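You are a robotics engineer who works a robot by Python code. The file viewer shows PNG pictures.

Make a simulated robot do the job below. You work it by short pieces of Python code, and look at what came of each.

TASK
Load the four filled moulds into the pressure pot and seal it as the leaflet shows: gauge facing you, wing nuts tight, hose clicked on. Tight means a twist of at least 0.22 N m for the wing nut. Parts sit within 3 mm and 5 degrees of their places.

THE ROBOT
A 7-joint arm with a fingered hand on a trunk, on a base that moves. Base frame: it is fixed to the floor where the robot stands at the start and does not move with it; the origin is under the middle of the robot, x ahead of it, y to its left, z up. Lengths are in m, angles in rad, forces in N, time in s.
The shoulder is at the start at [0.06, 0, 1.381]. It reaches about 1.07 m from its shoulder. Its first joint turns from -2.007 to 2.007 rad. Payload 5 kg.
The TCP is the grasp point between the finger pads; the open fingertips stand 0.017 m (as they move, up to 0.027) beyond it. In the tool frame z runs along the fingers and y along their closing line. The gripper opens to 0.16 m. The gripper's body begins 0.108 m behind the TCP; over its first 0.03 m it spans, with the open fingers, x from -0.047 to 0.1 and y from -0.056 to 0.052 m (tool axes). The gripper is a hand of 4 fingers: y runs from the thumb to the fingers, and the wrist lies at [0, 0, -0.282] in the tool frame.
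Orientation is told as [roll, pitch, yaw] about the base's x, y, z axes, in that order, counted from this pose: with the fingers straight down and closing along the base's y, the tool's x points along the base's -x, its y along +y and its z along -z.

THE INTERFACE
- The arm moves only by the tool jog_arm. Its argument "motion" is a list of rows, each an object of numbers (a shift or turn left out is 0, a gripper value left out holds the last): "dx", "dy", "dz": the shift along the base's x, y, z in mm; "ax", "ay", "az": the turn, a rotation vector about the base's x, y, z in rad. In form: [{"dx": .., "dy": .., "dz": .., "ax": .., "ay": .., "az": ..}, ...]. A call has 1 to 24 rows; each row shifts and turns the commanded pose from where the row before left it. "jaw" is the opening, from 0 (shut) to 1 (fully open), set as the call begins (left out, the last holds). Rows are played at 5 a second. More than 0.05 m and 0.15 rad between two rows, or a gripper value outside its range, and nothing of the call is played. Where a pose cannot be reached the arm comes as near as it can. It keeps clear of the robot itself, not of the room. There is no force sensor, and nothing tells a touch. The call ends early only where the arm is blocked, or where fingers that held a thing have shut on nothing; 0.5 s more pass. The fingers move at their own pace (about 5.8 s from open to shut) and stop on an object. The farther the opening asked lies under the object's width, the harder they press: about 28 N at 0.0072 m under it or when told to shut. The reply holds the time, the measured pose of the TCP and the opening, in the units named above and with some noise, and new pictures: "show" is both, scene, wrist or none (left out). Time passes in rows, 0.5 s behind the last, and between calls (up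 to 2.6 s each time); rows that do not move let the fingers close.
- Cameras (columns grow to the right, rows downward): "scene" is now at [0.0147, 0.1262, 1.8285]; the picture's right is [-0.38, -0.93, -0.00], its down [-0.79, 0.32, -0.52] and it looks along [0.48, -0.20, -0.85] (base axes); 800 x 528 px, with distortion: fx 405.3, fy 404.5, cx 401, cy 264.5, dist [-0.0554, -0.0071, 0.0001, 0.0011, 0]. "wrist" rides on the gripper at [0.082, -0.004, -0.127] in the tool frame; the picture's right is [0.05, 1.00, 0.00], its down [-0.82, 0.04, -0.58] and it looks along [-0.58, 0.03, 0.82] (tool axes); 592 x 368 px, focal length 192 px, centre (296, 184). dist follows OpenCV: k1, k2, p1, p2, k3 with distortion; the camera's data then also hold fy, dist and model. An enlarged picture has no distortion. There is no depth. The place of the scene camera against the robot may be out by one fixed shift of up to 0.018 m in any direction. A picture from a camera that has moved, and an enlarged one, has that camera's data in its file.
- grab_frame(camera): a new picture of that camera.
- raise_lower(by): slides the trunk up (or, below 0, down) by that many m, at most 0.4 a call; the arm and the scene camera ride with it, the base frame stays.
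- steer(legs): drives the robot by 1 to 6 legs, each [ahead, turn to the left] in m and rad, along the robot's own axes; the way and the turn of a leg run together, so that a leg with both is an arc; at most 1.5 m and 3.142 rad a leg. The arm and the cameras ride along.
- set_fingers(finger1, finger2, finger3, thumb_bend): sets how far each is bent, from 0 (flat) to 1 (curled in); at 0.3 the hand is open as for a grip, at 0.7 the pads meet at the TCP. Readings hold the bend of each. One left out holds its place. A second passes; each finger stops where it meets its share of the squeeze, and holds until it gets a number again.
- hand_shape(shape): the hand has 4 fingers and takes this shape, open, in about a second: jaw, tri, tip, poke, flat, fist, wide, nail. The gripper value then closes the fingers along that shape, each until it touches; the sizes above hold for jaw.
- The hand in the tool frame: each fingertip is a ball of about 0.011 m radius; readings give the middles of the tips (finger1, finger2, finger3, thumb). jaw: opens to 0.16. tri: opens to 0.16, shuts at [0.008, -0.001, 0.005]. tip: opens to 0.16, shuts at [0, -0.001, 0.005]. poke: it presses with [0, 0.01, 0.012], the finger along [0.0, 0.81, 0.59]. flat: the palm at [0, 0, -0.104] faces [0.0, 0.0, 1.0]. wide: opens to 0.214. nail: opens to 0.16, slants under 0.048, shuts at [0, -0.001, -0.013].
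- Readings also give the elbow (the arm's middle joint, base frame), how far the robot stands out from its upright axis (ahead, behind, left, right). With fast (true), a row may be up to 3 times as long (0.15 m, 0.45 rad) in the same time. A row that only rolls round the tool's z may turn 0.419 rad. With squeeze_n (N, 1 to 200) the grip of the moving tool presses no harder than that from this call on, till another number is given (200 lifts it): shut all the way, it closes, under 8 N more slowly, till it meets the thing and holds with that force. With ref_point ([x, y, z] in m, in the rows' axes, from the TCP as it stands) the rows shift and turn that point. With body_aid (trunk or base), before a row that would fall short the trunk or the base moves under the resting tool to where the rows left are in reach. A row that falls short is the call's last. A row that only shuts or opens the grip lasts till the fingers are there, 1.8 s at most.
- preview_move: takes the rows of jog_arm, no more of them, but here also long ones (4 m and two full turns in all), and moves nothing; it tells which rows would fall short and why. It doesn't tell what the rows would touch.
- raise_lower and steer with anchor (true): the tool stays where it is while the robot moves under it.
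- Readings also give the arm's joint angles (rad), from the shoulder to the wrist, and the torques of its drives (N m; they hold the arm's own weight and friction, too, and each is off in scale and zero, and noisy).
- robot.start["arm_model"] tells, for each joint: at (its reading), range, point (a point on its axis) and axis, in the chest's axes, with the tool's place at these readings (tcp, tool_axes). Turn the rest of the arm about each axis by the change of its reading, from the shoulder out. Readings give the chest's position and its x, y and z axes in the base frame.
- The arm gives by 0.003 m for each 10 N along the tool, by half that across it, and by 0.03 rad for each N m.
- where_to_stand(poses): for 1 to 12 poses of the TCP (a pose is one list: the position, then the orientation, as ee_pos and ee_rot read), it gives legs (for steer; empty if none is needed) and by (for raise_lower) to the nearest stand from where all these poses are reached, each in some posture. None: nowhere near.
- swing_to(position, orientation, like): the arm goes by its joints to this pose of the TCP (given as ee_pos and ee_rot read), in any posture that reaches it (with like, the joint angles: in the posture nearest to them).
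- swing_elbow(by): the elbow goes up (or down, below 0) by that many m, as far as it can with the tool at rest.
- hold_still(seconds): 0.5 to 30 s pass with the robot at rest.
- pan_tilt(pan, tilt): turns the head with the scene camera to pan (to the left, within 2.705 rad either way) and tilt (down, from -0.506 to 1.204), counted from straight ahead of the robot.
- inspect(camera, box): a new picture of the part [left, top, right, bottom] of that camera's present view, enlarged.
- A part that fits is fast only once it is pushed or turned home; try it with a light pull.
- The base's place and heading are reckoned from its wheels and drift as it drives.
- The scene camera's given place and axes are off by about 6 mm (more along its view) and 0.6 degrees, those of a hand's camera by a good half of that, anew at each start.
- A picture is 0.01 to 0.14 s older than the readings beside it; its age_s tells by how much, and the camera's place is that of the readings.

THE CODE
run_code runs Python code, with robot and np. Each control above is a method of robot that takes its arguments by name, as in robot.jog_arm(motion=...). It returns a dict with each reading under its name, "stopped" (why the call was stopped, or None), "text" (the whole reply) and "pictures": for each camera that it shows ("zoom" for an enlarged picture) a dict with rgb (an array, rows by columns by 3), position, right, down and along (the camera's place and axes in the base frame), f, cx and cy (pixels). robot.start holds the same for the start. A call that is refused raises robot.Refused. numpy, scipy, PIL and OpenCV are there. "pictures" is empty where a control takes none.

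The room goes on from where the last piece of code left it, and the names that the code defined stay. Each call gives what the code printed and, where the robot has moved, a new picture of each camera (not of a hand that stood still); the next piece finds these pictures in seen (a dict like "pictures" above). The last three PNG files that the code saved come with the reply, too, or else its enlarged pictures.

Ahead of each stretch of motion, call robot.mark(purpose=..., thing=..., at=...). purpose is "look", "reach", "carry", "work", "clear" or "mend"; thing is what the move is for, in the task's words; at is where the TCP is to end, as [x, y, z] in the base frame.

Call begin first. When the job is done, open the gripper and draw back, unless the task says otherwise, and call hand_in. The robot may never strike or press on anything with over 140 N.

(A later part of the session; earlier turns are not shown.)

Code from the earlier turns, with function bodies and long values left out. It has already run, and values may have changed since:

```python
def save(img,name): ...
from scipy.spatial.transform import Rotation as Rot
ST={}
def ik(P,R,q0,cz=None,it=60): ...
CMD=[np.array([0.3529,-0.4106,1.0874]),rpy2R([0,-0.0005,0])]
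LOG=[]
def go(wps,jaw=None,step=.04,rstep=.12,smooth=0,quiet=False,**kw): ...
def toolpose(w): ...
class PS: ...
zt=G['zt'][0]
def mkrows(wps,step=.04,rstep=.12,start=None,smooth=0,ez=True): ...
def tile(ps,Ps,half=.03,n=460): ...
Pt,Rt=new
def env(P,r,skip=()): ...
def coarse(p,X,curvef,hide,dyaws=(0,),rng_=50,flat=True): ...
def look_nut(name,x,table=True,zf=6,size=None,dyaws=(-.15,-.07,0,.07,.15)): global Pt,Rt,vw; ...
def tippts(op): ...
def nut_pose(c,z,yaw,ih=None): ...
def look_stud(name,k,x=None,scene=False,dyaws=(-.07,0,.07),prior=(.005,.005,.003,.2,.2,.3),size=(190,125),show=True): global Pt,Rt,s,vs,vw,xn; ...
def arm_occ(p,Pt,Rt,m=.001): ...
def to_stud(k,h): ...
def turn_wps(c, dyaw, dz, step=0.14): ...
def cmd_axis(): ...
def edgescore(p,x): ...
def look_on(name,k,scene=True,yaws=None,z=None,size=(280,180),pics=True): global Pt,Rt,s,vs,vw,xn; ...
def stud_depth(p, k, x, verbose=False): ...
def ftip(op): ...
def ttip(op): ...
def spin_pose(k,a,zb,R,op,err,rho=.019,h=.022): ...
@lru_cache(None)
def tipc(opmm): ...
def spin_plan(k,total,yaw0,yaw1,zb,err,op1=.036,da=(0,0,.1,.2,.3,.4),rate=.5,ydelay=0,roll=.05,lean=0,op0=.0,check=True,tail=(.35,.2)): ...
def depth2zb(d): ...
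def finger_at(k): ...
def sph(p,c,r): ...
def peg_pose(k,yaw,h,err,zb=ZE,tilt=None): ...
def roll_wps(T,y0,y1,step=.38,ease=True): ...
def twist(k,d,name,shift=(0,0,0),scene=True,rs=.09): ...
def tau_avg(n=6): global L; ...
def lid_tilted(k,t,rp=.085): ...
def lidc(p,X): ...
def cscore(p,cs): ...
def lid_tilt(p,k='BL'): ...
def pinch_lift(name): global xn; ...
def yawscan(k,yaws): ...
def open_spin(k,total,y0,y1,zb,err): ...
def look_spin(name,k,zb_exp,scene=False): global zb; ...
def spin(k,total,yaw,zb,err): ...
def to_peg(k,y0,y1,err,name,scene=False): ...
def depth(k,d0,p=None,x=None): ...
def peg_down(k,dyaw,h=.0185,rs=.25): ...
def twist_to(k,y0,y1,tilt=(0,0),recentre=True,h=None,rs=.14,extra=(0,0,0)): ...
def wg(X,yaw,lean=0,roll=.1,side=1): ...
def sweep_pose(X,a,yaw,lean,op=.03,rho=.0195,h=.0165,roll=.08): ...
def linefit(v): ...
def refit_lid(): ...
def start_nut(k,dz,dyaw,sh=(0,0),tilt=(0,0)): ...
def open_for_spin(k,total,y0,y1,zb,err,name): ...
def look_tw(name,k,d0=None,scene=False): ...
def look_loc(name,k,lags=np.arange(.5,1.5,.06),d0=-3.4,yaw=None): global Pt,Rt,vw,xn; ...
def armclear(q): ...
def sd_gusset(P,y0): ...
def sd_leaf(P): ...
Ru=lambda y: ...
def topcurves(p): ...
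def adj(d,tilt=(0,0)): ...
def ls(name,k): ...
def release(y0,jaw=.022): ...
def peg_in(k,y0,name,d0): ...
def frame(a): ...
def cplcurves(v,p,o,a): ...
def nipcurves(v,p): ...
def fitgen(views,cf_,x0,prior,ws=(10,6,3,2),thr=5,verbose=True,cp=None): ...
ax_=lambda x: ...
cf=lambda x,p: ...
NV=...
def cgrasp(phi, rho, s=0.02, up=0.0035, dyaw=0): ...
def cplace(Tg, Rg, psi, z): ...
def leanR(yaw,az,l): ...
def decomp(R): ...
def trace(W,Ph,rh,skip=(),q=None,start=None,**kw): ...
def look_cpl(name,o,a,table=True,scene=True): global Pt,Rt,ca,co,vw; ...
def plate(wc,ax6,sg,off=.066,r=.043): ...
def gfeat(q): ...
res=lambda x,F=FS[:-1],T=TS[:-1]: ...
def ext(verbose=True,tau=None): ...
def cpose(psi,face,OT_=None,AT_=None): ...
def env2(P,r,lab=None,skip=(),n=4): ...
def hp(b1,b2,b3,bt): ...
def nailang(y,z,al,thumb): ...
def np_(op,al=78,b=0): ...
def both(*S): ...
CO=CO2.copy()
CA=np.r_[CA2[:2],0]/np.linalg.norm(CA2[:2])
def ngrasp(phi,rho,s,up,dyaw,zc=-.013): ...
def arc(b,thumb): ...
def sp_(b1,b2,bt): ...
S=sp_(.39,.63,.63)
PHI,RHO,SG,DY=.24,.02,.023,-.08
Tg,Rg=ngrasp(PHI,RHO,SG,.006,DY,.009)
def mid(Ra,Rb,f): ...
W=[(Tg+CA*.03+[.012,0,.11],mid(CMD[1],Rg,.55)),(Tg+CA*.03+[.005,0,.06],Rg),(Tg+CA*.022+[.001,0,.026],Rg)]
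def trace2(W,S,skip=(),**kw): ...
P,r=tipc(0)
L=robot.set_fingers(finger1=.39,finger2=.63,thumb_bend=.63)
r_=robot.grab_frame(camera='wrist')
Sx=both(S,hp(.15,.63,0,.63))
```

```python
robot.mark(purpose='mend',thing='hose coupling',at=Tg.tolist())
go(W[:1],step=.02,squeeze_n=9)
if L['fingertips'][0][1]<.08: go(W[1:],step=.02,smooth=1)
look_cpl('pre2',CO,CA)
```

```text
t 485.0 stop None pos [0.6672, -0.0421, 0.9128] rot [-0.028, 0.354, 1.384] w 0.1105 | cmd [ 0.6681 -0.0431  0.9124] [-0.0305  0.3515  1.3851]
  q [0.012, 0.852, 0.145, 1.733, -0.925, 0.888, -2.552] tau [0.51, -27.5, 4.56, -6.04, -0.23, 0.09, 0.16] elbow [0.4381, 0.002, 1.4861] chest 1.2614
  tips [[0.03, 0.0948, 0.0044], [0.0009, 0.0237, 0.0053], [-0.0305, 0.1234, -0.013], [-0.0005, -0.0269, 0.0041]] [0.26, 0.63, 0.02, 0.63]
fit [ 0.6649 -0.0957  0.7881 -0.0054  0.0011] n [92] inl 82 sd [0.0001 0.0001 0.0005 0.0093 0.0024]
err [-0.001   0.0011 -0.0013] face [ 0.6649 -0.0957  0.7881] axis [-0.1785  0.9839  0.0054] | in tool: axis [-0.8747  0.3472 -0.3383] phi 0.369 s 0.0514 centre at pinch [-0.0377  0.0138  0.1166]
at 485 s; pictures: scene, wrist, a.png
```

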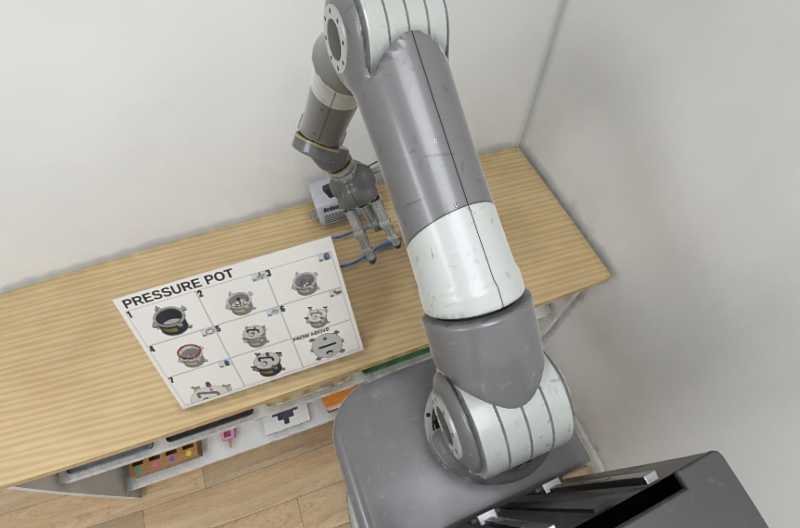

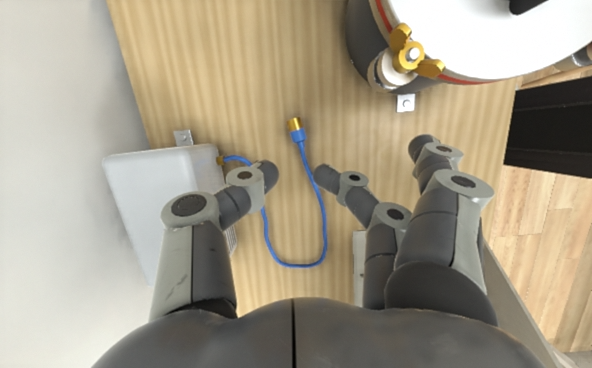

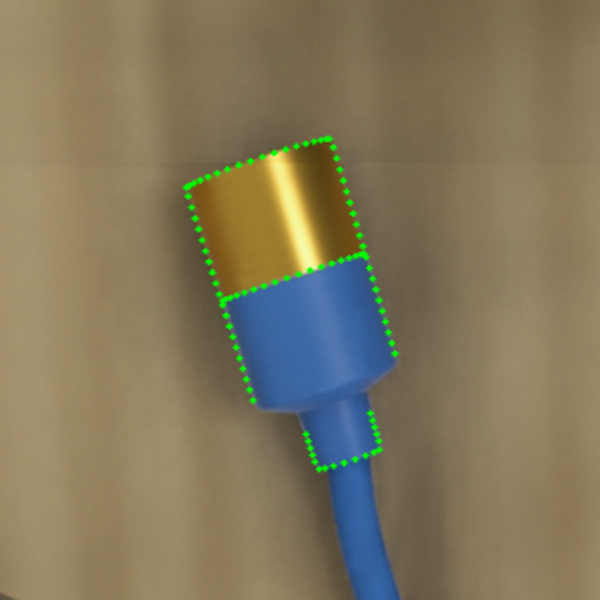

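```python
CO=np.r_[co[:2],.7878];CA=np.r_[ca[:2],0]/np.linalg.norm(ca[:2]);CY=np.arctan2(CA[1],CA[0])
Tg,Rg=ngrasp(PHI,RHO,SG,.006,DY,.005)
W=[(Tg+CA*.03+[.005,0,.06],Rg),(Tg+CA*.018+[.001,0,.022],Rg)]
S=hp(.39,.63,0,.63);trace2(W+[(Tg,Rg)],both(S,hp(.31,.63,0,.63)),step=.015)
```

```text
0 [ 0.668 -0.043  0.912] [(30, 'earBL', 'd1.2.5'), (34, 'nutBL', 'd1.2.5')] 107 [ 0.02  0.85  0.14  1.73 -0.93  0.89 -2.55] 
1 [ 0.666 -0.043  0.899] [(25, 'earBL', 'd1.2.5'), (32, 'nutBL', 'd1.2.2')] 97 [ 0.04  0.87  0.16  1.74 -0.93  0.83 -2.59] 
2 [ 0.664 -0.043  0.886] [(20, 'earBL', 'd1.2.5'), (31, 'nutBL', 'd1.1.5')] 88 [ 0.07  0.89  0.18  1.76 -0.94  0.78 -2.64] 
3 [ 0.662 -0.043  0.872] [(16, 'earBL', 'd1.2.5'), (27, 'nutBL', 'd1.2.5')] 80 [ 0.09  0.9   0.19  1.76 -0.95  0.74 -2.68] 
4 [ 0.66  -0.042  0.859] [(13, 'earBL', 'd1.2.2'), (24, 'nutBL', 'd1.2.3')] 74 [ 0.12  0.93  0.21  1.77 -0.96  0.7  -2.74] 
5 [ 0.66  -0.046  0.846] [(13, 'earBL', 'd1.1.5'), (23, 'nutBL', 'd1.1.5')] 68 [ 0.12  0.95  0.2   1.76 -0.97  0.67 -2.72] 
6 [ 0.659 -0.05   0.833] [(12, 'earBL', 'd1.1.3'), (23, 'nutBL', 'd1.1.3')] 63 [ 0.12  0.98  0.19  1.75 -0.97  0.65 -2.71] 
7 [ 0.659 -0.054  0.821] [(11, 'earBL', 'd1.1.1'), (22, 'nutBL', 'd1.1.2')] 60 [ 0.12  1.    0.17  1.74 -0.98  0.63 -2.69] 
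8 [ 0.66  -0.063  0.81 ] [(6, 'earBL', 'd1.0.5'), (12, 'table', 'd4.2.5')] 62 [ 0.13  1.03  0.17  1.73 -0.99  0.62 -2.69] 
9 [ 0.66  -0.068  0.804] [(4, 'earBL', 'd1.0.5'), (6, 'table', 'd4.2.5')] 64 [ 0.13  1.04  0.16  1.72 -0.99  0.61 -2.69] 
10 [ 0.661 -0.071  0.8  ] [(2, 'table', 'd4.2.5'), (4, 'earBL', 'd1.0.4')] 65 [ 0.13  1.05  0.16  1.71 -0.99  0.6  -2.69] 
11 [ 0.661 -0.072  0.799] [(1, 'table', 'd4.2.5'), (4, 'earBL', 'd1.0.4')] 66 [ 0.14  1.05  0.16  1.71 -0.99  0.6  -2.69]
at 485 s; pictures: none, as the robot has not moved
```

```python
go(W,step=.015,smooth=1)
look_cpl('pre3',CO,CA)
```

```text
t 487.2 stop None pos [0.6581, -0.0523, 0.8218] rot [0.017, 0.241, 1.672] w 0.099 | cmd [ 0.6586 -0.0541  0.8207] [0.0206 0.24   1.6751]
  q [0.115, 0.998, 0.176, 1.751, -0.984, 0.628, -2.677] tau [-1.01, -27.94, 5.12, -4.26, 0.08, -0.05, 0.33] elbow [0.4667, -0.0327, 1.4381] chest 1.2614
  tips [[0.0305, 0.0837, 0.0057], [0.0009, 0.0237, 0.0053], [-0.0305, 0.1234, -0.013], [-0.0005, -0.0269, 0.0041]] [0.34, 0.63, 0.02, 0.63]
fit [ 0.6651 -0.0962  0.7886 -0.0062  0.0023] n [93] inl 60 sd [0.     0.0001 0.0004 0.0055 0.0016]
err [-0.0002  0.0007  0.0001] face [ 0.6651 -0.0962  0.7886] axis [-0.1808  0.9835  0.0062] | in tool: axis [-0.9666  0.0838 -0.2423] phi 0.246 s 0.0423 centre at pinch [-0.0065  0.0004  0.0312]
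at 487 s; pictures: scene, wrist, a.png
```

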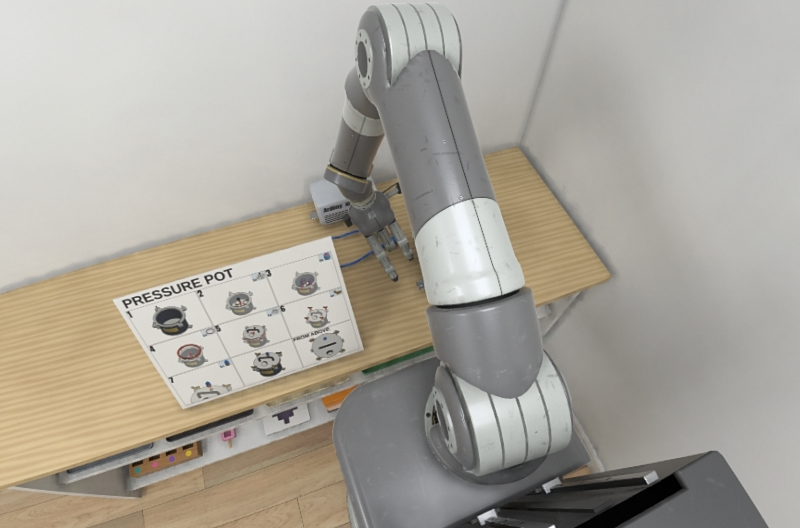

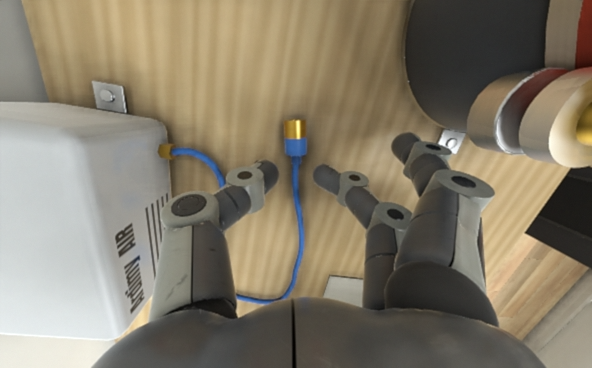

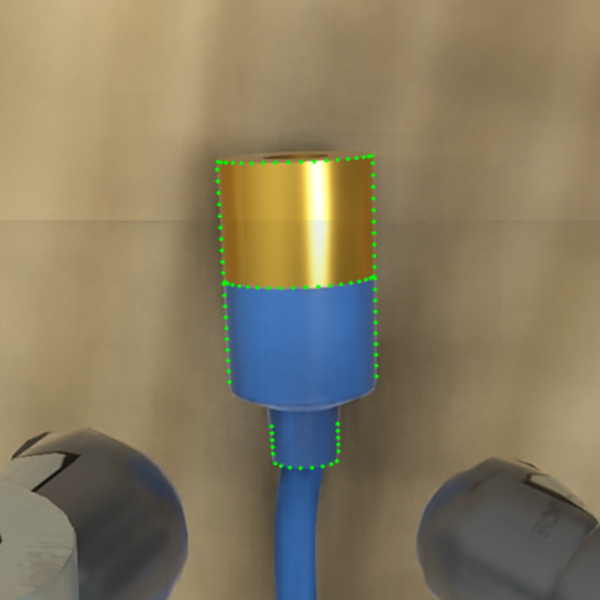

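```python
CO=np.r_[co[:2],.7878];CA=np.r_[ca[:2],0]/np.linalg.norm(ca[:2]);CY=np.arctan2(CA[1],CA[0])
Tg,Rg=ngrasp(PHI,RHO,SG-.0005,.005,DY,.005);Tg=Tg+Rg@[0,.001,0]
go([(Tg+CA*.002+[0,0,.005],Rg,.009),(Tg,Rg,.003)]);ext()
look_cpl('pre4',CO,CA);print(((np.array(L['fingertips'])@Rt.T+Pt)[:,2]-zt).round(4))
```

```text
t 488.7 stop None pos [0.661, -0.0711, 0.7996] rot [0.013, 0.238, 1.68] w 0.0884 | cmd [ 0.66   -0.073   0.7977] [0.0206 0.24   1.6775]
  q [0.136, 1.045, 0.155, 1.724, -1.002, 0.585, -2.676] tau [-0.3, -25.16, 3.54, -2.8, 0.05, 0.06, 0.18] elbow [0.4745, -0.0431, 1.4205] chest 1.2615
  tips [[0.0301, 0.0723, 0.0068], [0.0009, 0.0237, 0.0053], [-0.0305, 0.1234, -0.013], [0.0004, -0.0265, 0.0041]] [0.39, 0.63, 0.02, 0.63]
force on tool [-0.1  1.3  6. ] dtau [-0.08  3.15 -1.32  1.18 -0.14 -0.02 -0.07] resid [-0.75  0.02 -0.49  0.21 -0.15  0.02 -0.07]
fit [ 0.6642 -0.0961  0.7895  0.0058 -0.0063] n [121] inl 104 sd [0.     0.     0.0001 0.0017 0.0014]
err [0.0001 0.001  0.0021] face [ 0.6642 -0.0961  0.7895] axis [-0.1746  0.9846 -0.0058] | in tool: axis [-0.9708  0.0699 -0.2296] phi 0.232 s 0.0233 centre at pinch [-0.0013  0.0001  0.0105]
[0.021  0.0149 0.0265 0.0153]
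at 489 s; pictures: scene, wrist, a.png
```

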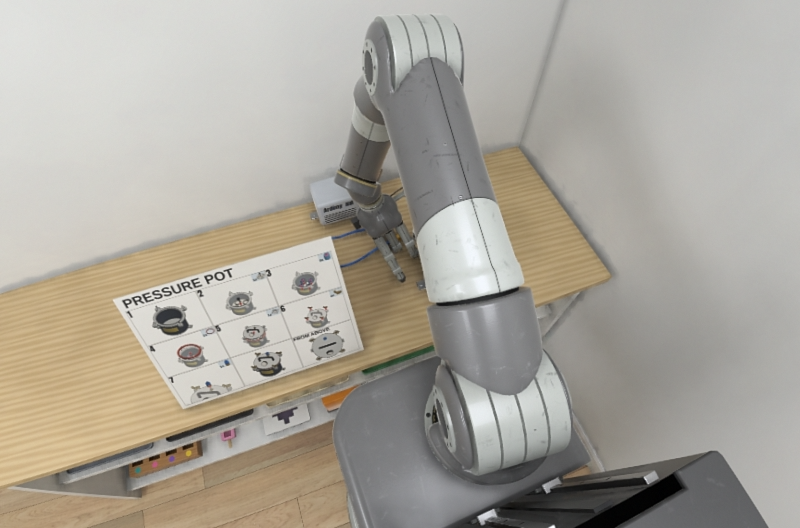

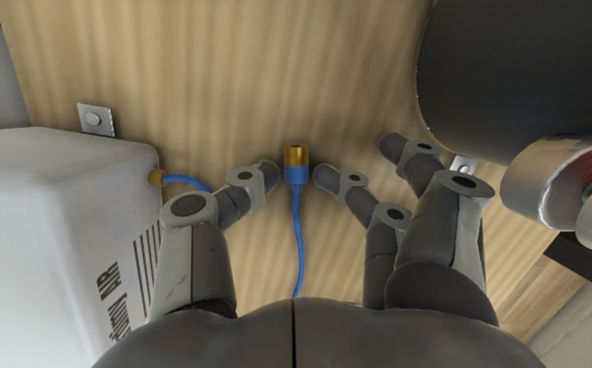

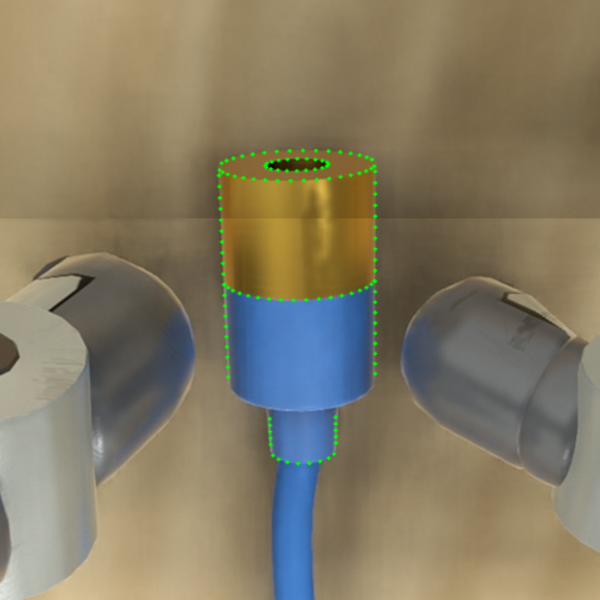

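```python
L=robot.set_fingers(finger2=.72,thumb_bend=.72);print(L['clock'],L['fingertips'],L['bend']);ext()
look_cpl('cl1',co,ca)
```

```text
490.0 [[0.0301, 0.0723, 0.0068], [0.0001, 0.0147, 0.0056], [-0.0305, 0.1234, -0.013], [-0.0003, -0.0237, 0.005]] [0.39, 0.68, 0.02, 0.65]
force on tool [2.8 2.1 7.2] dtau [ 1.54  4.75 -1.81  3.35  0.27  0.56 -0.07] resid [ 0.21 -0.31 -0.16  0.41  0.04 -0.09 -0.07]
fit [ 0.6695 -0.0976  0.7894  0.0004 -0.0184] n [107] inl 97 sd [0.     0.     0.0001 0.0017 0.0014]
err [ 0.0017 -0.0009  0.0031] face [ 0.6695 -0.0976  0.7894] axis [-0.1564  0.9877 -0.0062] | in tool: axis [-0.972   0.0497 -0.2297] phi 0.232 s 0.0235 centre at pinch [-0.0017 -0.0041  0.0114]
at 490 s; pictures: scene, wrist, a.png
```

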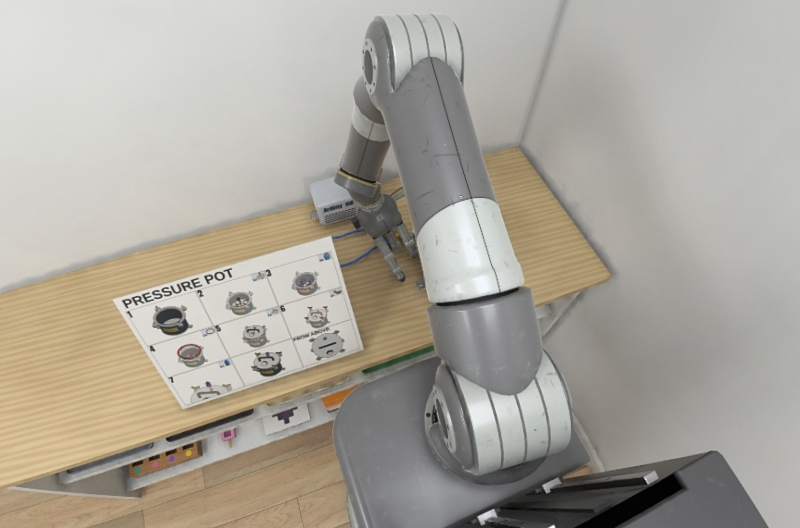

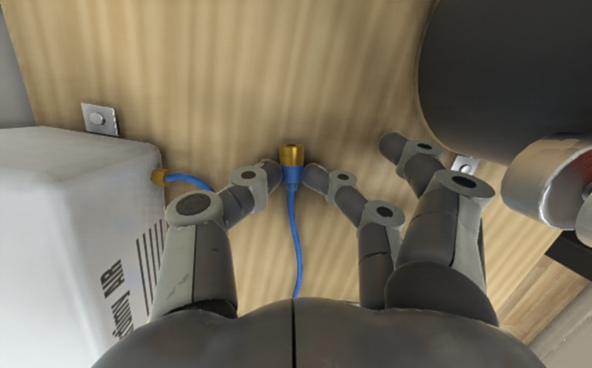

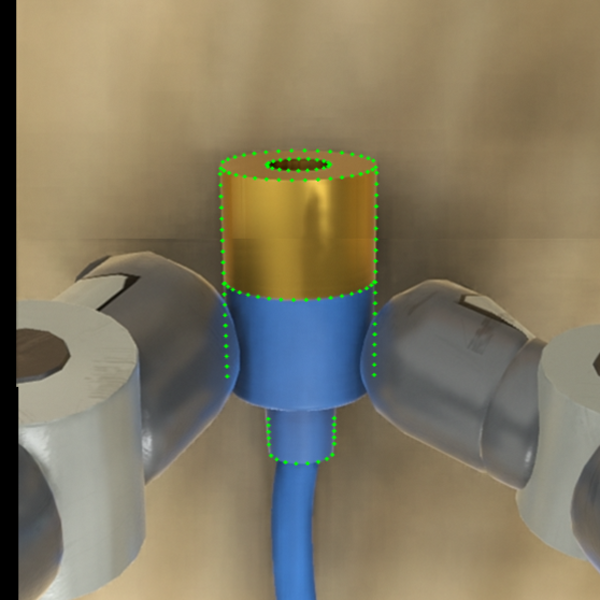

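```python
robot.mark(purpose='carry',thing='hose coupling',at=[.572,-.18,.965])
T1=CMD[0]+CA*.008+[.006,0,.018]
go([(T1,None)],step=.007);ext()
look_cpl('h1',None,ca)
L=robot.hold_still(seconds=2.5);print(L['clock'],L['fingertips'],L['bend'],L['stopped'])
look_cpl('h2',None,ca)
```

```text
t 491.0 stop None pos [0.6638, -0.0642, 0.8171] rot [0.018, 0.24, 1.678] w 0.0847 | cmd [ 0.6646 -0.0651  0.8157] [0.0206 0.24   1.6775]
  q [0.136, 1.014, 0.176, 1.728, -0.99, 0.628, -2.705] tau [0.18, -28.13, 4.92, -4.02, 0.19, 0.18, 0.23] elbow [0.4695, -0.0404, 1.4325] chest 1.2614
  tips [[0.0301, 0.0723, 0.0068], [0.0002, 0.012, 0.0057], [-0.0305, 0.1234, -0.013], [-0.0003, -0.0218, 0.0057]] [0.39, 0.7, 0.02, 0.66]
force on tool [0.3 0.4 0.1] dtau [ 0.4   0.09 -0.29  0.26  0.01  0.1  -0.02] resid [ 0.14 -0.07  0.03  0.06  0.03 -0.02 -0.02]
fit [ 0.6692 -0.0936  0.8034  0.159  -0.0123] n [21] inl 13 sd [0.0001 0.0002 0.0009 0.0195 0.0084]
err [-0.0004 -0.001   0.0007] face [ 0.6692 -0.0936  0.8034] axis [-0.1405  0.9766 -0.1628] | in tool: axis [-0.9966  0.0344 -0.0744] phi 0.075 s 0.0250 centre at pinch [-0.001  -0.0014  0.0173]
493.5 [[0.0301, 0.0723, 0.0068], [0.0002, 0.012, 0.0057], [-0.0305, 0.1234, -0.013], [-0.0001, -0.0211, 0.0043]] [0.39, 0.7, 0.02, 0.66] None
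fit [ 0.6681 -0.0935  0.7916  0.0265  0.008 ] n [48] inl 32 sd [0.     0.0001 0.0005 0.0103 0.0029]
err [-0.0003 -0.0012  0.0004] face [ 0.6681 -0.0935  0.7916] axis [-0.1484  0.9708 -0.1886] | in tool: axis [-0.998   0.0423 -0.048 ] phi 0.048 s 0.0222 centre at pinch [-0.0012 -0.0004  0.0292]
at 494 s; pictures: scene, wrist, a.png
```

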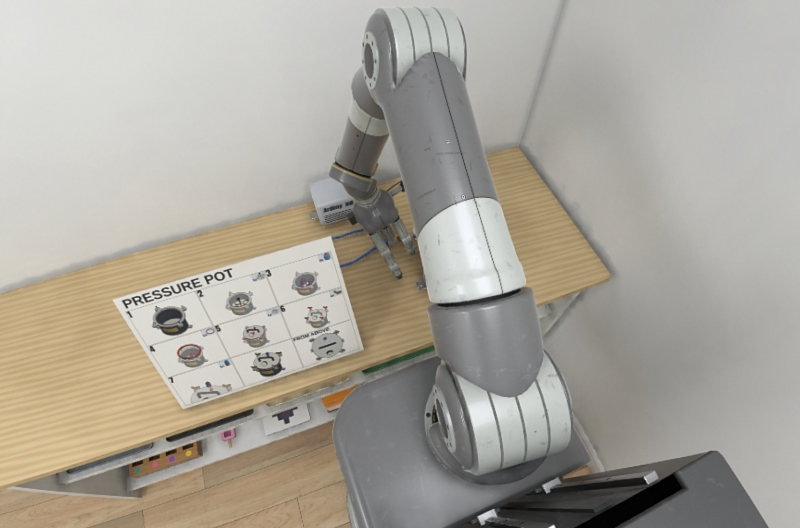

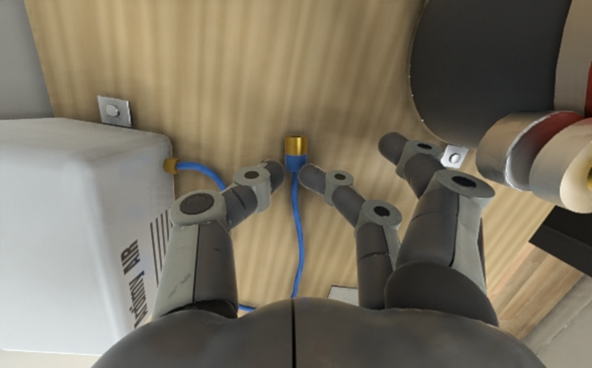

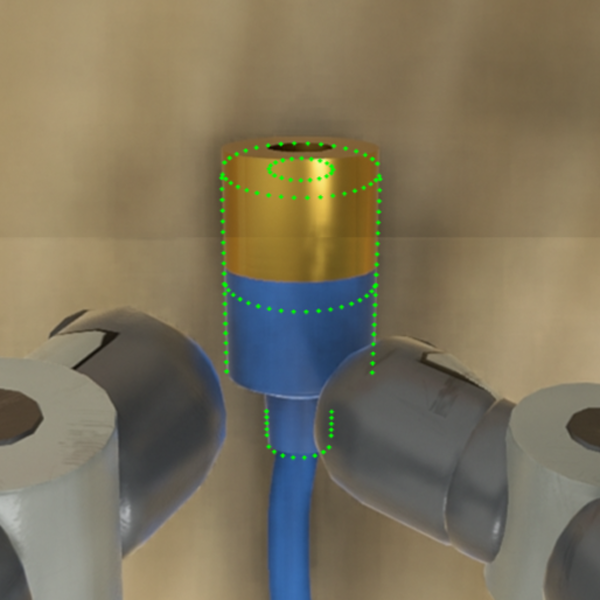

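```python
look_cpl('t3',np.array([.668,-.0975,.7893]),CA)
save(tile([ST[k]['v'] for k in('cl1','h1','h2')],[co+ca*.018]*3,.038,500),'b.png')
```

```text
fit [ 0.6685 -0.0959  0.7895  0.0058 -0.0278] n [104] inl 94 sd [0.     0.     0.0002 0.0019 0.002 ]
err [-0.0003 -0.0012  0.0004] face [ 0.6685 -0.0959  0.7895] axis [-0.1534  0.9881 -0.0058] | in tool: axis [-0.972   0.0486 -0.2297] phi 0.232 s 0.0286 centre at pinch [-0.005  -0.0001  0.0263]
at 494 s; pictures: a.png, b.png
```

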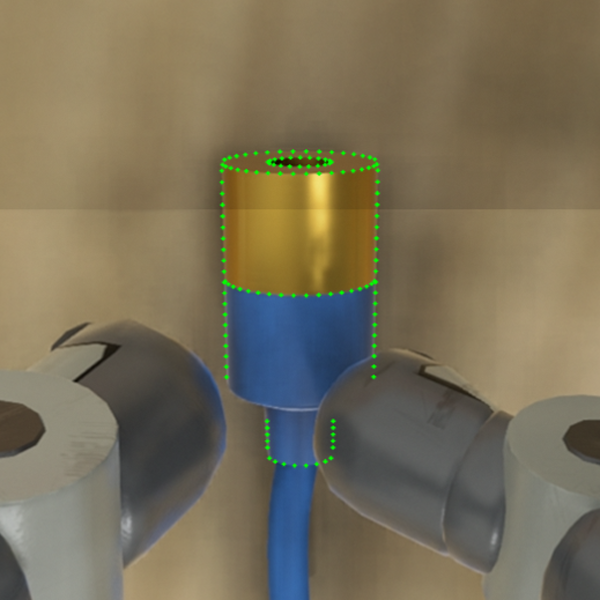

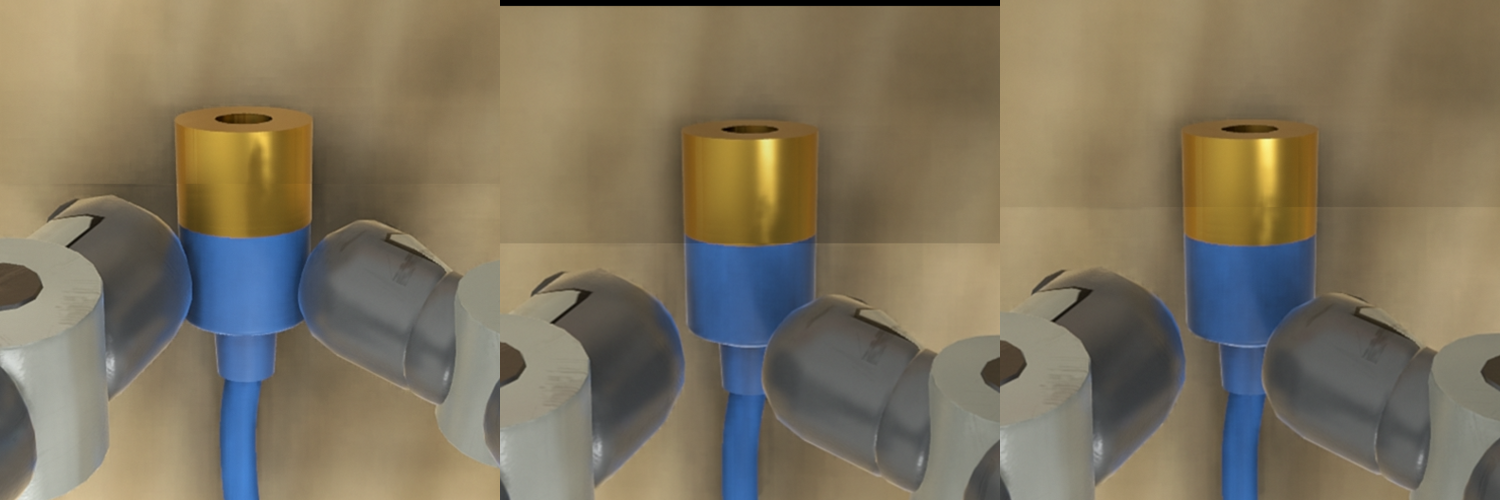

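```python
L0=L
for i,g in enumerate(LOG):
    L=g['L']
    if i<84: continue
    f=ext(False);P_,R_=toolpose(g['w'])
    if np.linalg.norm(f)>3.5 or (i+1<len(LOG) and abs(LOG[i+1]['L']['fingertips'][1][1]-L['fingertips'][1][1])>.002 and L['gripper_width']>.03): print(i,L['clock'],'F tool',(R_.T@f).round(1),'f2',np.array(L['fingertips'][1])*1000,'th',np.array(L['fingertips'][3])*1000,L['bend'])
L=L0
```

```text
89 242.4 F tool [-0.1  0.7 -5.9] f2 [-0.1  9.1  6.1] th [ -0.4 -13.3   3.8] [0.16, 0.7, 0.24, 0.69]
91 247.4 F tool [-3.9 -1.5 -6.9] f2 [-0.1  9.1  6.1] th [  0.  -13.7   4.2] [0.16, 0.71, 0.24, 0.69]
93 255.6 F tool [-0.6  1.6 -0.3] f2 [ 0.3 29.5  5.9] th [  0.4 -31.3   4.3] [0.02, 0.61, 0.02, 0.6]
94 260.5 F tool [ 0.1 -3.5 -4.8] f2 [ 0.3 26.6  5.9] th [  0.4 -31.3   4.3] [0.02, 0.62, 0.02, 0.6]
95 262.8 F tool [2.2 0.1 0.8] f2 [-0.5 30.9  7.1] th [  0.4 -31.3   4.3] [0.02, 0.6, 0.02, 0.6]
103 274.9 F tool [ 3.9  0.9 -0.5] f2 [-0.5 17.8  7. ] th [  0.2 -20.6   3.6] [0.1, 0.66, 0.09, 0.65]
104 276.0 F tool [ 3.6 -0.4 -0.3] f2 [ 0.5 17.9  5.5] th [  0.2 -20.6   3.6] [0.19, 0.66, 0.18, 0.65]
118 315.4 F tool [ 4.1 -0.2 -0.6] f2 [ 0.2 29.2  7.6] th [ -0.6 -31.    3.7] [0.02, 0.61, 0.03, 0.61]
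119 316.5 F tool [ 1.   1.3 -0.4] f2 [ 0.  30.5  7.8] th [ -0.6 -31.    3.7] [0.02, 0.6, 0.03, 0.61]
120 322.4 F tool [ 2.6  1.3 -2.1] f2 [ 0.  34.8  7.9] th [ -0.6 -31.    3.7] [0.02, 0.57, 0.03, 0.61]
121 324.7 F tool [-2.5 -1.8 -3.9] f2 [ 0.1 25.6  4.9] th [ -0.6 -31.    3.7] [0.02, 0.63, 0.03, 0.61]
124 331.4 F tool [-2.5 -2.7  0.7] f2 [-0.1 19.7  5.7] th [  0.4 -20.5   3.6] [0.01, 0.65, 0.01, 0.66]
125 334.1 F tool [17.3 -5.5 -8.9] f2 [ 0.5 13.7  4. ] th [ -0.1 -24.4   3.7] [0.12, 0.69, 0.12, 0.64]
130 347.9 F tool [-0.2 -0.2 -2.7] f2 [ 0.2 26.4  5. ] th [  0.2 -27.3   4. ] [0.02, 0.62, 0.02, 0.62]
138 367.5 F tool [-0.3 -0.   0.3] f2 [-0.5 27.6  6. ] th [  0.  -30.    3.4] [0.01, 0.61, 0.01, 0.61]
139 372.7 F tool [1.1 2.7 0.2] f2 [ 0.2 36.4  9.1] th [  0.  -30.    3.4] [0.01, 0.57, 0.01, 0.61]
140 378.0 F tool [ 1.5  1.3 -0.1] f2 [-0.3 33.9  8. ] th [  0.  -30.    3.4] [0.01, 0.58, 0.01, 0.61]
141 379.1 F tool [ 0.4 -0.4  0.1] f2 [-0.3 28.1  5.7] th [  0.  -30.    3.4] [0.01, 0.62, 0.01, 0.61]
142 380.6 F tool [-0.5  3.  -1.8] f2 [ 0.3 13.8  5.1] th [ -0.8 -16.7   2.7] [0.1, 0.69, 0.1, 0.66]
144 385.8 F tool [4.2 0.7 0.2] f2 [-0.2 15.6  6.5] th [ -0.6 -19.2   3.1] [0.27, 0.67, 0.27, 0.66]
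156 410.9 F tool [-0.   2.7 -9.9] f2 [ 0.  10.6  6. ] th [  0.  -12.6   4.2] [0.27, 0.7, 0.27, 0.7]
157 414.2 F tool [-0.6  0.4 -3.8] f2 [ 0.1 29.8  5.8] th [  0.3 -30.5   4. ] [0.02, 0.61, 0.02, 0.61]
159 424.8 F tool [ 1.1  0.2 -0.1] f2 [ 0.5 34.1  8.1] th [  0.3 -30.5   4. ] [0.02, 0.58, 0.02, 0.61]
160 425.9 F tool [-0.3 -0.2 -2.1] f2 [ 0.6 28.3  6.5] th [  0.3 -30.5   4. ] [0.02, 0.62, 0.02, 0.61]
161 427.4 F tool [-0.9  4.4 -5.4] f2 [ 0.2 11.1  3.3] th [ -0.1 -11.4   0.7] [0.12, 0.71, 0.11, 0.68]
162 429.9 F tool [ 1.7  1.7 -3.1] f2 [ 0.2 17.9  7.1] th [ -0.2 -19.8   4. ] [0.01, 0.66, 0.02, 0.67]
163 431.8 F tool [2.6 1.9 2.1] f2 [-0.1 17.5  6.5] th [ -0.6 -19.8   4.9] [0.01, 0.66, 0.02, 0.67]
167 441.5 F tool [ 5.8  3.8 -6.7] f2 [ 0.1 19.7  7.3] th [  0.4 -22.1   4.5] [0.01, 0.65, 0.01, 0.66]
172 456.0 F tool [-4.9 -2.5 -0.8] f2 [-0.3 19.2  6.9] th [ -0.6 -22.    4.8] [0.01, 0.66, 0.02, 0.66]
178 467.8 F tool [ 3.9 -2.3 -3.1] f2 [ 0.6 19.6  7.7] th [  0.  -21.7   3.5] [0.02, 0.66, 0.05, 0.66]
181 476.5 F tool [ 4.6 -1.5 -7.1] f2 [ 0.4 26.1  6.3] th [  1.  -28.2   3.9] [0.03, 0.62, 0.02, 0.62]
182 477.2 F tool [ 3.5 -0.9 -1.3] f2 [ 0.4 26.1  6.3] th [  0.3 -28.8   4.3] [0.03, 0.62, 0.02, 0.62]
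188 488.7 F tool [ 0.2  0.1 -6.1] f2 [ 0.9 23.7  5.3] th [  0.4 -26.5   4.1] [0.39, 0.63, 0.02, 0.63]
at 494 s; pictures: none, as the robot has not moved
```

```python
CO=np.r_[co[:2],.7878];CA=np.r_[ca[:2],0]/np.linalg.norm(ca[:2]);CY=np.arctan2(CA[1],CA[0])
for b1 in(.39,.43):
 S=hp(b1,.63,0,.63);S2=hp(b1,.655,0,.655)
 for phi in(.22,.26):
  for dy in(.04,0,-.04):
    T_,R_=ngrasp(phi,-.02,.022,.006,dy,.005);T_=T_+R_@[0,.001,0]
    a=R_.T@CA;o=R_.T@(CO+[0,0,.001]-T_);T2,R2=cpose(.95,[NV[0],NV[1],.921],o,a);q_,e=ik(T2,R2,[-0.48,1.22,-0.68,1.48,-0.66,1.56,0.28])
    print(b1,phi,dy,[env2(S[0]@R_.T+T_+d,S[1],S[2],('table',),1)[0][:2] for d in(0,[0,0,.008],[.004,.002,.012])],'|',env2(S2[0]@R2.T+T2,S2[1],S2[2],('nipple',),3),armclear(q_))
```

```text
0.39 0.22 0.04 [(1, 'earBL'), (-3, 'earBL'), (-3, 'earBL')] | [(10, 'nutBL', 'd4.0.4'), (16, 'pot', 'd2.2.5'), (21, 'handle', 'd4.1.3')] 23
0.39 0.22 0 [(2, 'earBL'), (-2, 'earBL'), (-2, 'earBL')] | [(8, 'nutBL', 'd4.0.4'), (15, 'pot', 'd4.2.5'), (21, 'handle', 'd4.1.4')] 23
0.39 0.22 -0.04 [(3, 'earBL'), (-1, 'earBL'), (0, 'earBL')] | [(6, 'nutBL', 'd4.0.4'), (14, 'pot', 'd4.2.5'), (22, 'handle', 'd4.1.4')] 22
0.39 0.26 0.04 [(2, 'earBL'), (-2, 'earBL'), (-2, 'earBL')] | [(13, 'nutBL', 'd4.0.4'), (16, 'pot', 'd2.2.5'), (21, 'handle', 'd4.1.3')] 30
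0.39 0.26 0 [(3, 'earBL'), (0, 'earBL'), (-1, 'earBL')] | [(11, 'nutBL', 'd4.0.4'), (15, 'pot', 'd4.2.5'), (21, 'handle', 'd4.1.3')] 30
0.39 0.26 -0.04 [(4, 'earBL'), (1, 'earBL'), (1, 'earBL')] | [(9, 'nutBL', 'd4.0.4'), (14, 'pot', 'd4.2.5'), (21, 'handle', 'd4.1.4')] 29
0.43 0.22 0.04 [(1, 'earBL'), (-3, 'earBL'), (-3, 'earBL')] | [(10, 'nutBL', 'd4.0.4'), (16, 'pot', 'd2.2.5'), (21, 'handle', 'd4.1.3')] 23
0.43 0.22 0 [(2, 'earBL'), (-2, 'earBL'), (-2, 'earBL')] | [(8, 'nutBL', 'd4.0.4'), (15, 'pot', 'd4.2.5'), (21, 'handle', 'd4.1.4')] 23
0.43 0.22 -0.04 [(3, 'earBL'), (-1, 'earBL'), (0, 'earBL')] | [(6, 'nutBL', 'd4.0.4'), (14, 'pot', 'd4.2.5'), (22, 'handle', 'd4.1.4')] 22
0.43 0.26 0.04 [(2, 'earBL'), (-1, 'earBL'), (-2, 'earBL')] | [(13, 'nutBL', 'd4.0.4'), (16, 'pot', 'd2.2.5'), (21, 'handle', 'd4.1.3')] 30
0.43 0.26 0 [(3, 'earBL'), (0, 'earBL'), (-1, 'earBL')] | [(11, 'nutBL', 'd4.0.4'), (15, 'pot', 'd4.2.5'), (21, 'handle', 'd4.1.3')] 30
0.43 0.26 -0.04 [(5, 'earBL'), (1, 'earBL'), (1, 'earBL')] | [(9, 'nutBL', 'd4.0.4'), (14, 'pot', 'd4.2.5'), (21, 'handle', 'd4.1.4')] 29
at 494 s; pictures: none, as the robot has not moved
```

```python
S=hp(.39,.59,0,.67);S2=hp(.39,.62,0,.70)
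for phi in(.22,.25):
  for dy in(.03,0,-.03):
    T_,R_=ngrasp(phi,-.02,.022,.006,dy,.005);T_=T_+R_@[0,-.007,0]
    a=R_.T@CA;o=R_.T@(CO+[0,0,.001]-T_);print(phi,dy,[env2(S[0]@R_.T+T_+d,S[1],S[2],('table',),1)[0][:2] for d in(0,[0,0,.008],[.004,.002,.012])],T_-CMD[0])
    for psi in(.85,.95):
        T2,R2=cpose(psi,[NV[0],NV[1],.921],o,a);q_,e=ik(T2,R2,[-0.48,1.22,-0.68,1.48,-0.66,1.56,0.28])
        print('    ',psi,env2(S2[0]@R2.T+T2,S2[1],S2[2],('nipple',),4),armclear(q_))
```

```text
0.22 0.03 [(6, 'earBL'), (2, 'earBL'), (3, 'earBL')] [ 0.0071 -0.0067 -0.0169]
     0.85 [(8, 'nutBL', 'd4.0.4'), (14, 'pot', 'd1.2.5'), (25, 'handle', 'd4.1.4'), (27, 'earBL', 'd4.1.2')] 29
     0.95 [(11, 'nutBL', 'd4.0.4'), (16, 'pot', 'd1.2.5'), (20, 'handle', 'd4.1.3'), (29, 'earBL', 'd4.1.2')] 20
0.22 0 [(7, 'earBL'), (2, 'earBL'), (3, 'earBL')] [ 0.0071 -0.0069 -0.0169]
     0.85 [(6, 'nutBL', 'd4.0.4'), (15, 'pot', 'd1.2.5'), (25, 'earBL', 'd4.1.2'), (25, 'handle', 'd4.1.4')] 29
     0.95 [(10, 'nutBL', 'd4.0.4'), (15, 'pot', 'd4.2.5'), (20, 'handle', 'd4.1.3'), (28, 'earBL', 'd4.1.2')] 20
0.22 -0.03 [(7, 'earBL'), (3, 'earBL'), (4, 'earBL')] [ 0.0072 -0.0071 -0.0169]
     0.85 [(5, 'nutBL', 'd4.0.4'), (14, 'pot', 'd4.2.5'), (24, 'earBL', 'd4.1.2'), (25, 'handle', 'd4.1.4')] 28
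     0.95 [(8, 'nutBL', 'd4.0.4'), (14, 'pot', 'd4.2.5'), (20, 'handle', 'd4.1.3'), (27, 'earBL', 'd4.1.2')] 19
0.25 0.03 [(7, 'earBL'), (2, 'earBL'), (3, 'earBL')] [ 0.007  -0.0066 -0.0169]
     0.85 [(10, 'nutBL', 'd4.0.4'), (14, 'pot', 'd1.2.5'), (25, 'handle', 'd4.1.4'), (28, 'earBL', 'd4.1.2')] 35
     0.95 [(13, 'nutBL', 'd4.0.4'), (16, 'pot', 'd4.2.5'), (20, 'handle', 'd4.1.3'), (30, 'earBL', 'd4.1.2')] 25
0.25 0 [(8, 'earBL'), (3, 'earBL'), (4, 'earBL')] [ 0.0071 -0.0068 -0.0169]
     0.85 [(8, 'nutBL', 'd4.0.4'), (15, 'pot', 'd4.2.5'), (25, 'handle', 'd4.1.4'), (26, 'earBL', 'd4.1.2')] 35
     0.95 [(11, 'nutBL', 'd4.0.4'), (15, 'pot', 'd4.2.5'), (20, 'handle', 'd4.1.3'), (29, 'earBL', 'd4.1.2')] 25
0.25 -0.03 [(9, 'earBL'), (4, 'earBL'), (5, 'earBL')] [ 0.0072 -0.007  -0.0169]
     0.85 [(7, 'nutBL', 'd4.0.4'), (14, 'pot', 'd4.2.5'), (25, 'earBL', 'd4.1.2'), (25, 'handle', 'd4.1.4')] 34
     0.95 [(10, 'nutBL', 'd4.0.4'), (14, 'pot', 'd4.2.5'), (20, 'handle', 'd4.1.3'), (28, 'earBL', 'd4.1.2')] 24
at 494 s; pictures: none, as the robot has not moved
```

```python
PHI,RHO,SG,DY=.23,-.02,.0215,0
Tg,Rg=ngrasp(PHI,RHO,SG,.006,DY,.005);Tg=Tg+Rg@[0,-.007,0]
robot.mark(purpose='mend',thing='hose coupling',at=Tg.tolist())
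L=robot.set_fingers(finger2=.59,thumb_bend=.665);print(L['fingertips'])
go([(Tg+[-.001,.003,.014],mid(CMD[1],Rg,.7),.002),(Tg+[0,.0005,.005],Rg,.004),(Tg,Rg,.003)],squeeze_n=7);ext()
look_cpl('pre5',co,ca);print(((np.array(L['fingertips'])@Rt.T+Pt)[:,2]-zt).round(4))
```

```text
[[0.0301, 0.0723, 0.0068], [-0.0003, 0.0242, 0.0058], [-0.0305, 0.1234, -0.013], [-0.0006, -0.0199, 0.0043]]
t 497.1 stop None pos [0.6713, -0.0718, 0.8008] rot [-0.018, 0.225, 1.722] w 0.0833 | cmd [ 0.6718 -0.0725  0.7988] [-0.0205  0.23    1.7201]
  q [0.148, 1.042, 0.159, 1.726, -1.021, 0.538, -2.688] tau [-0.34, -28.07, 5.14, -4.13, 0.26, 0.03, 0.16] elbow [0.4709, -0.0459, 1.4213] chest 1.2614
  tips [[0.0301, 0.0723, 0.0068], [0.0004, 0.0328, 0.0062], [-0.0305, 0.1234, -0.013], [-0.0006, -0.0199, 0.0043]] [0.39, 0.59, 0.02, 0.66]
force on tool [ 0.1 -0.2  0.2] dtau [-0.12  0.29  0.15 -0.06  0.07  0.02 -0.09] resid [-0.01  0.09  0.02 -0.19  0.03  0.03 -0.09]
fit [ 0.6687 -0.0956  0.7896  0.0019 -0.0001] n [115] inl 102 sd [0.     0.     0.0001 0.0018 0.0016]
err [ 0.0004 -0.001   0.0011] face [ 0.6687 -0.0956  0.7896] axis [-0.1533  0.9881 -0.0077] | in tool: axis [-0.9761 -0.0028 -0.2175] phi 0.219 s 0.0201 centre at pinch [-0.0012  0.0071  0.0103]
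[0.0185 0.0131 0.0233 0.0156]
at 497 s; pictures: scene, wrist, a.png
```

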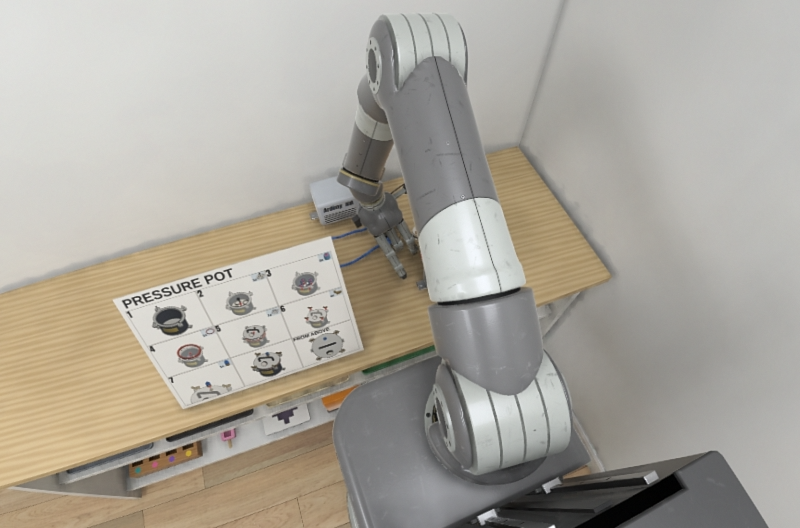

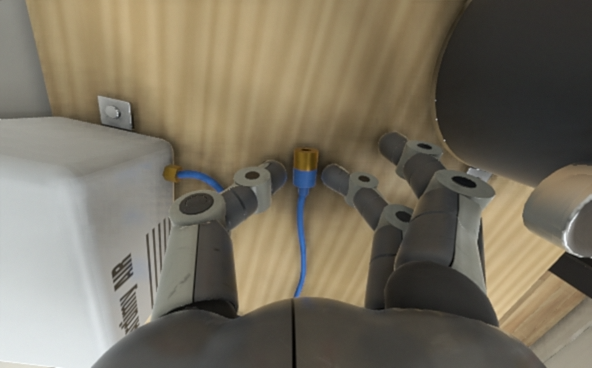

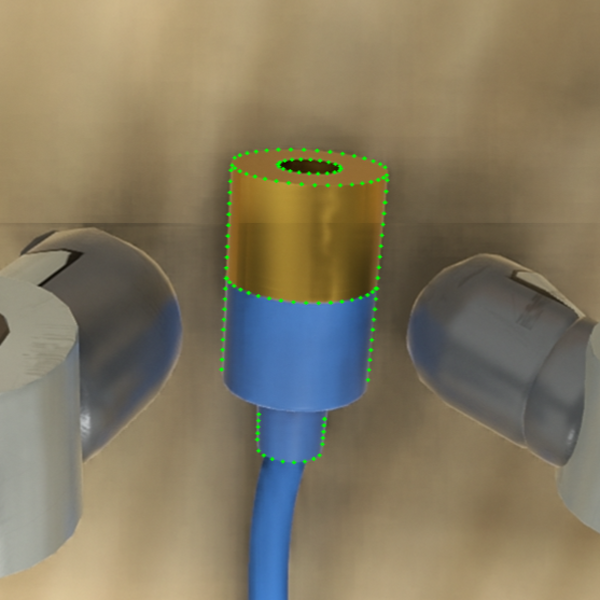

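```python
go([(CMD[0]+CA*.0018+[0,0,-.0008],None)],quiet=True);ext()
look_cpl('pre6',co,ca)
L=robot.set_fingers(finger2=.8,thumb_bend=.85);print(L['clock'],L['fingertips'],L['bend']);ext()
look_cpl('cl2',co,ca)
L=robot.hold_still(seconds=1.5);print(L['clock'],L['fingertips'],L['bend']);ext()
look_cpl('cl3',co,ca)
save(tile([ST[k]['v'] for k in('pre6','cl2','cl3')],[co+ca*.018]*3,.038,500),'b.png')
```

```text
force on tool [-0.5 -0.8  5.2] dtau [ 0.26  3.02  1.36  0.1   0.33 -0.24 -0.04] resid [ 0.74  0.29  0.82 -0.69  0.17  0.08 -0.04]
fit [ 0.667  -0.0951  0.79    0.0001 -0.0015] n [118] inl 107 sd [0.     0.     0.0001 0.0017 0.0015]
err [-0.0015 -0.0013  0.0022] face [ 0.667  -0.0951  0.79  ] axis [-0.1518  0.9884 -0.0079] | in tool: axis [-0.9759 -0.0037 -0.2181] phi 0.220 s 0.0212 centre at pinch [-0.0012  0.0067  0.0102]
498.6 [[0.0301, 0.0723, 0.0068], [-0.0006, 0.0315, 0.0067], [-0.0305, 0.1234, -0.013], [0.0009, -0.0124, 0.0007]] [0.39, 0.6, 0.02, 0.68]
force on tool [-2.4 -0.9  8.1] dtau [-0.61  3.49  1.    0.18  0.03 -0.75  0.01] resid [ 0.06  0.06  0.24 -0.01 -0.05  0.02  0.01]
fit [ 0.6658 -0.096   0.7885 -0.0013  0.0028] n [113] inl 102 sd [0.     0.     0.0001 0.0017 0.0014]
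err [-0.0015 -0.0019  0.0009] face [ 0.6658 -0.096   0.7885] axis [-0.1546  0.988  -0.0065] | in tool: axis [-0.9756 -0.0007 -0.2198] phi 0.222 s 0.0213 centre at pinch [-0.0012  0.0079  0.0105]
500.1 [[0.0301, 0.0723, 0.0068], [-0.0006, 0.0315, 0.0067], [-0.0305, 0.1234, -0.013], [0.0009, -0.0124, 0.0007]] [0.39, 0.6, 0.02, 0.68]
force on tool [-2.  -1.1  5.3] dtau [-0.41  2.12  1.22 -0.14  0.07 -0.64  0.02] resid [ 0.31  0.03  0.38 -0.05  0.01  0.01  0.02]
fit [ 0.6658 -0.096   0.7884  0.0001 -0.0003] n [112] inl 99 sd [0.     0.     0.0001 0.0018 0.0016]
err [-0.0015 -0.0019  0.0007] face [ 0.6658 -0.096   0.7884] axis [-0.1543  0.988  -0.0067] | in tool: axis [-0.9756 -0.001  -0.2196] phi 0.221 s 0.0213 centre at pinch [-0.0012  0.0079  0.0103]
at 500 s; pictures: scene, wrist, a.png, b.png
```

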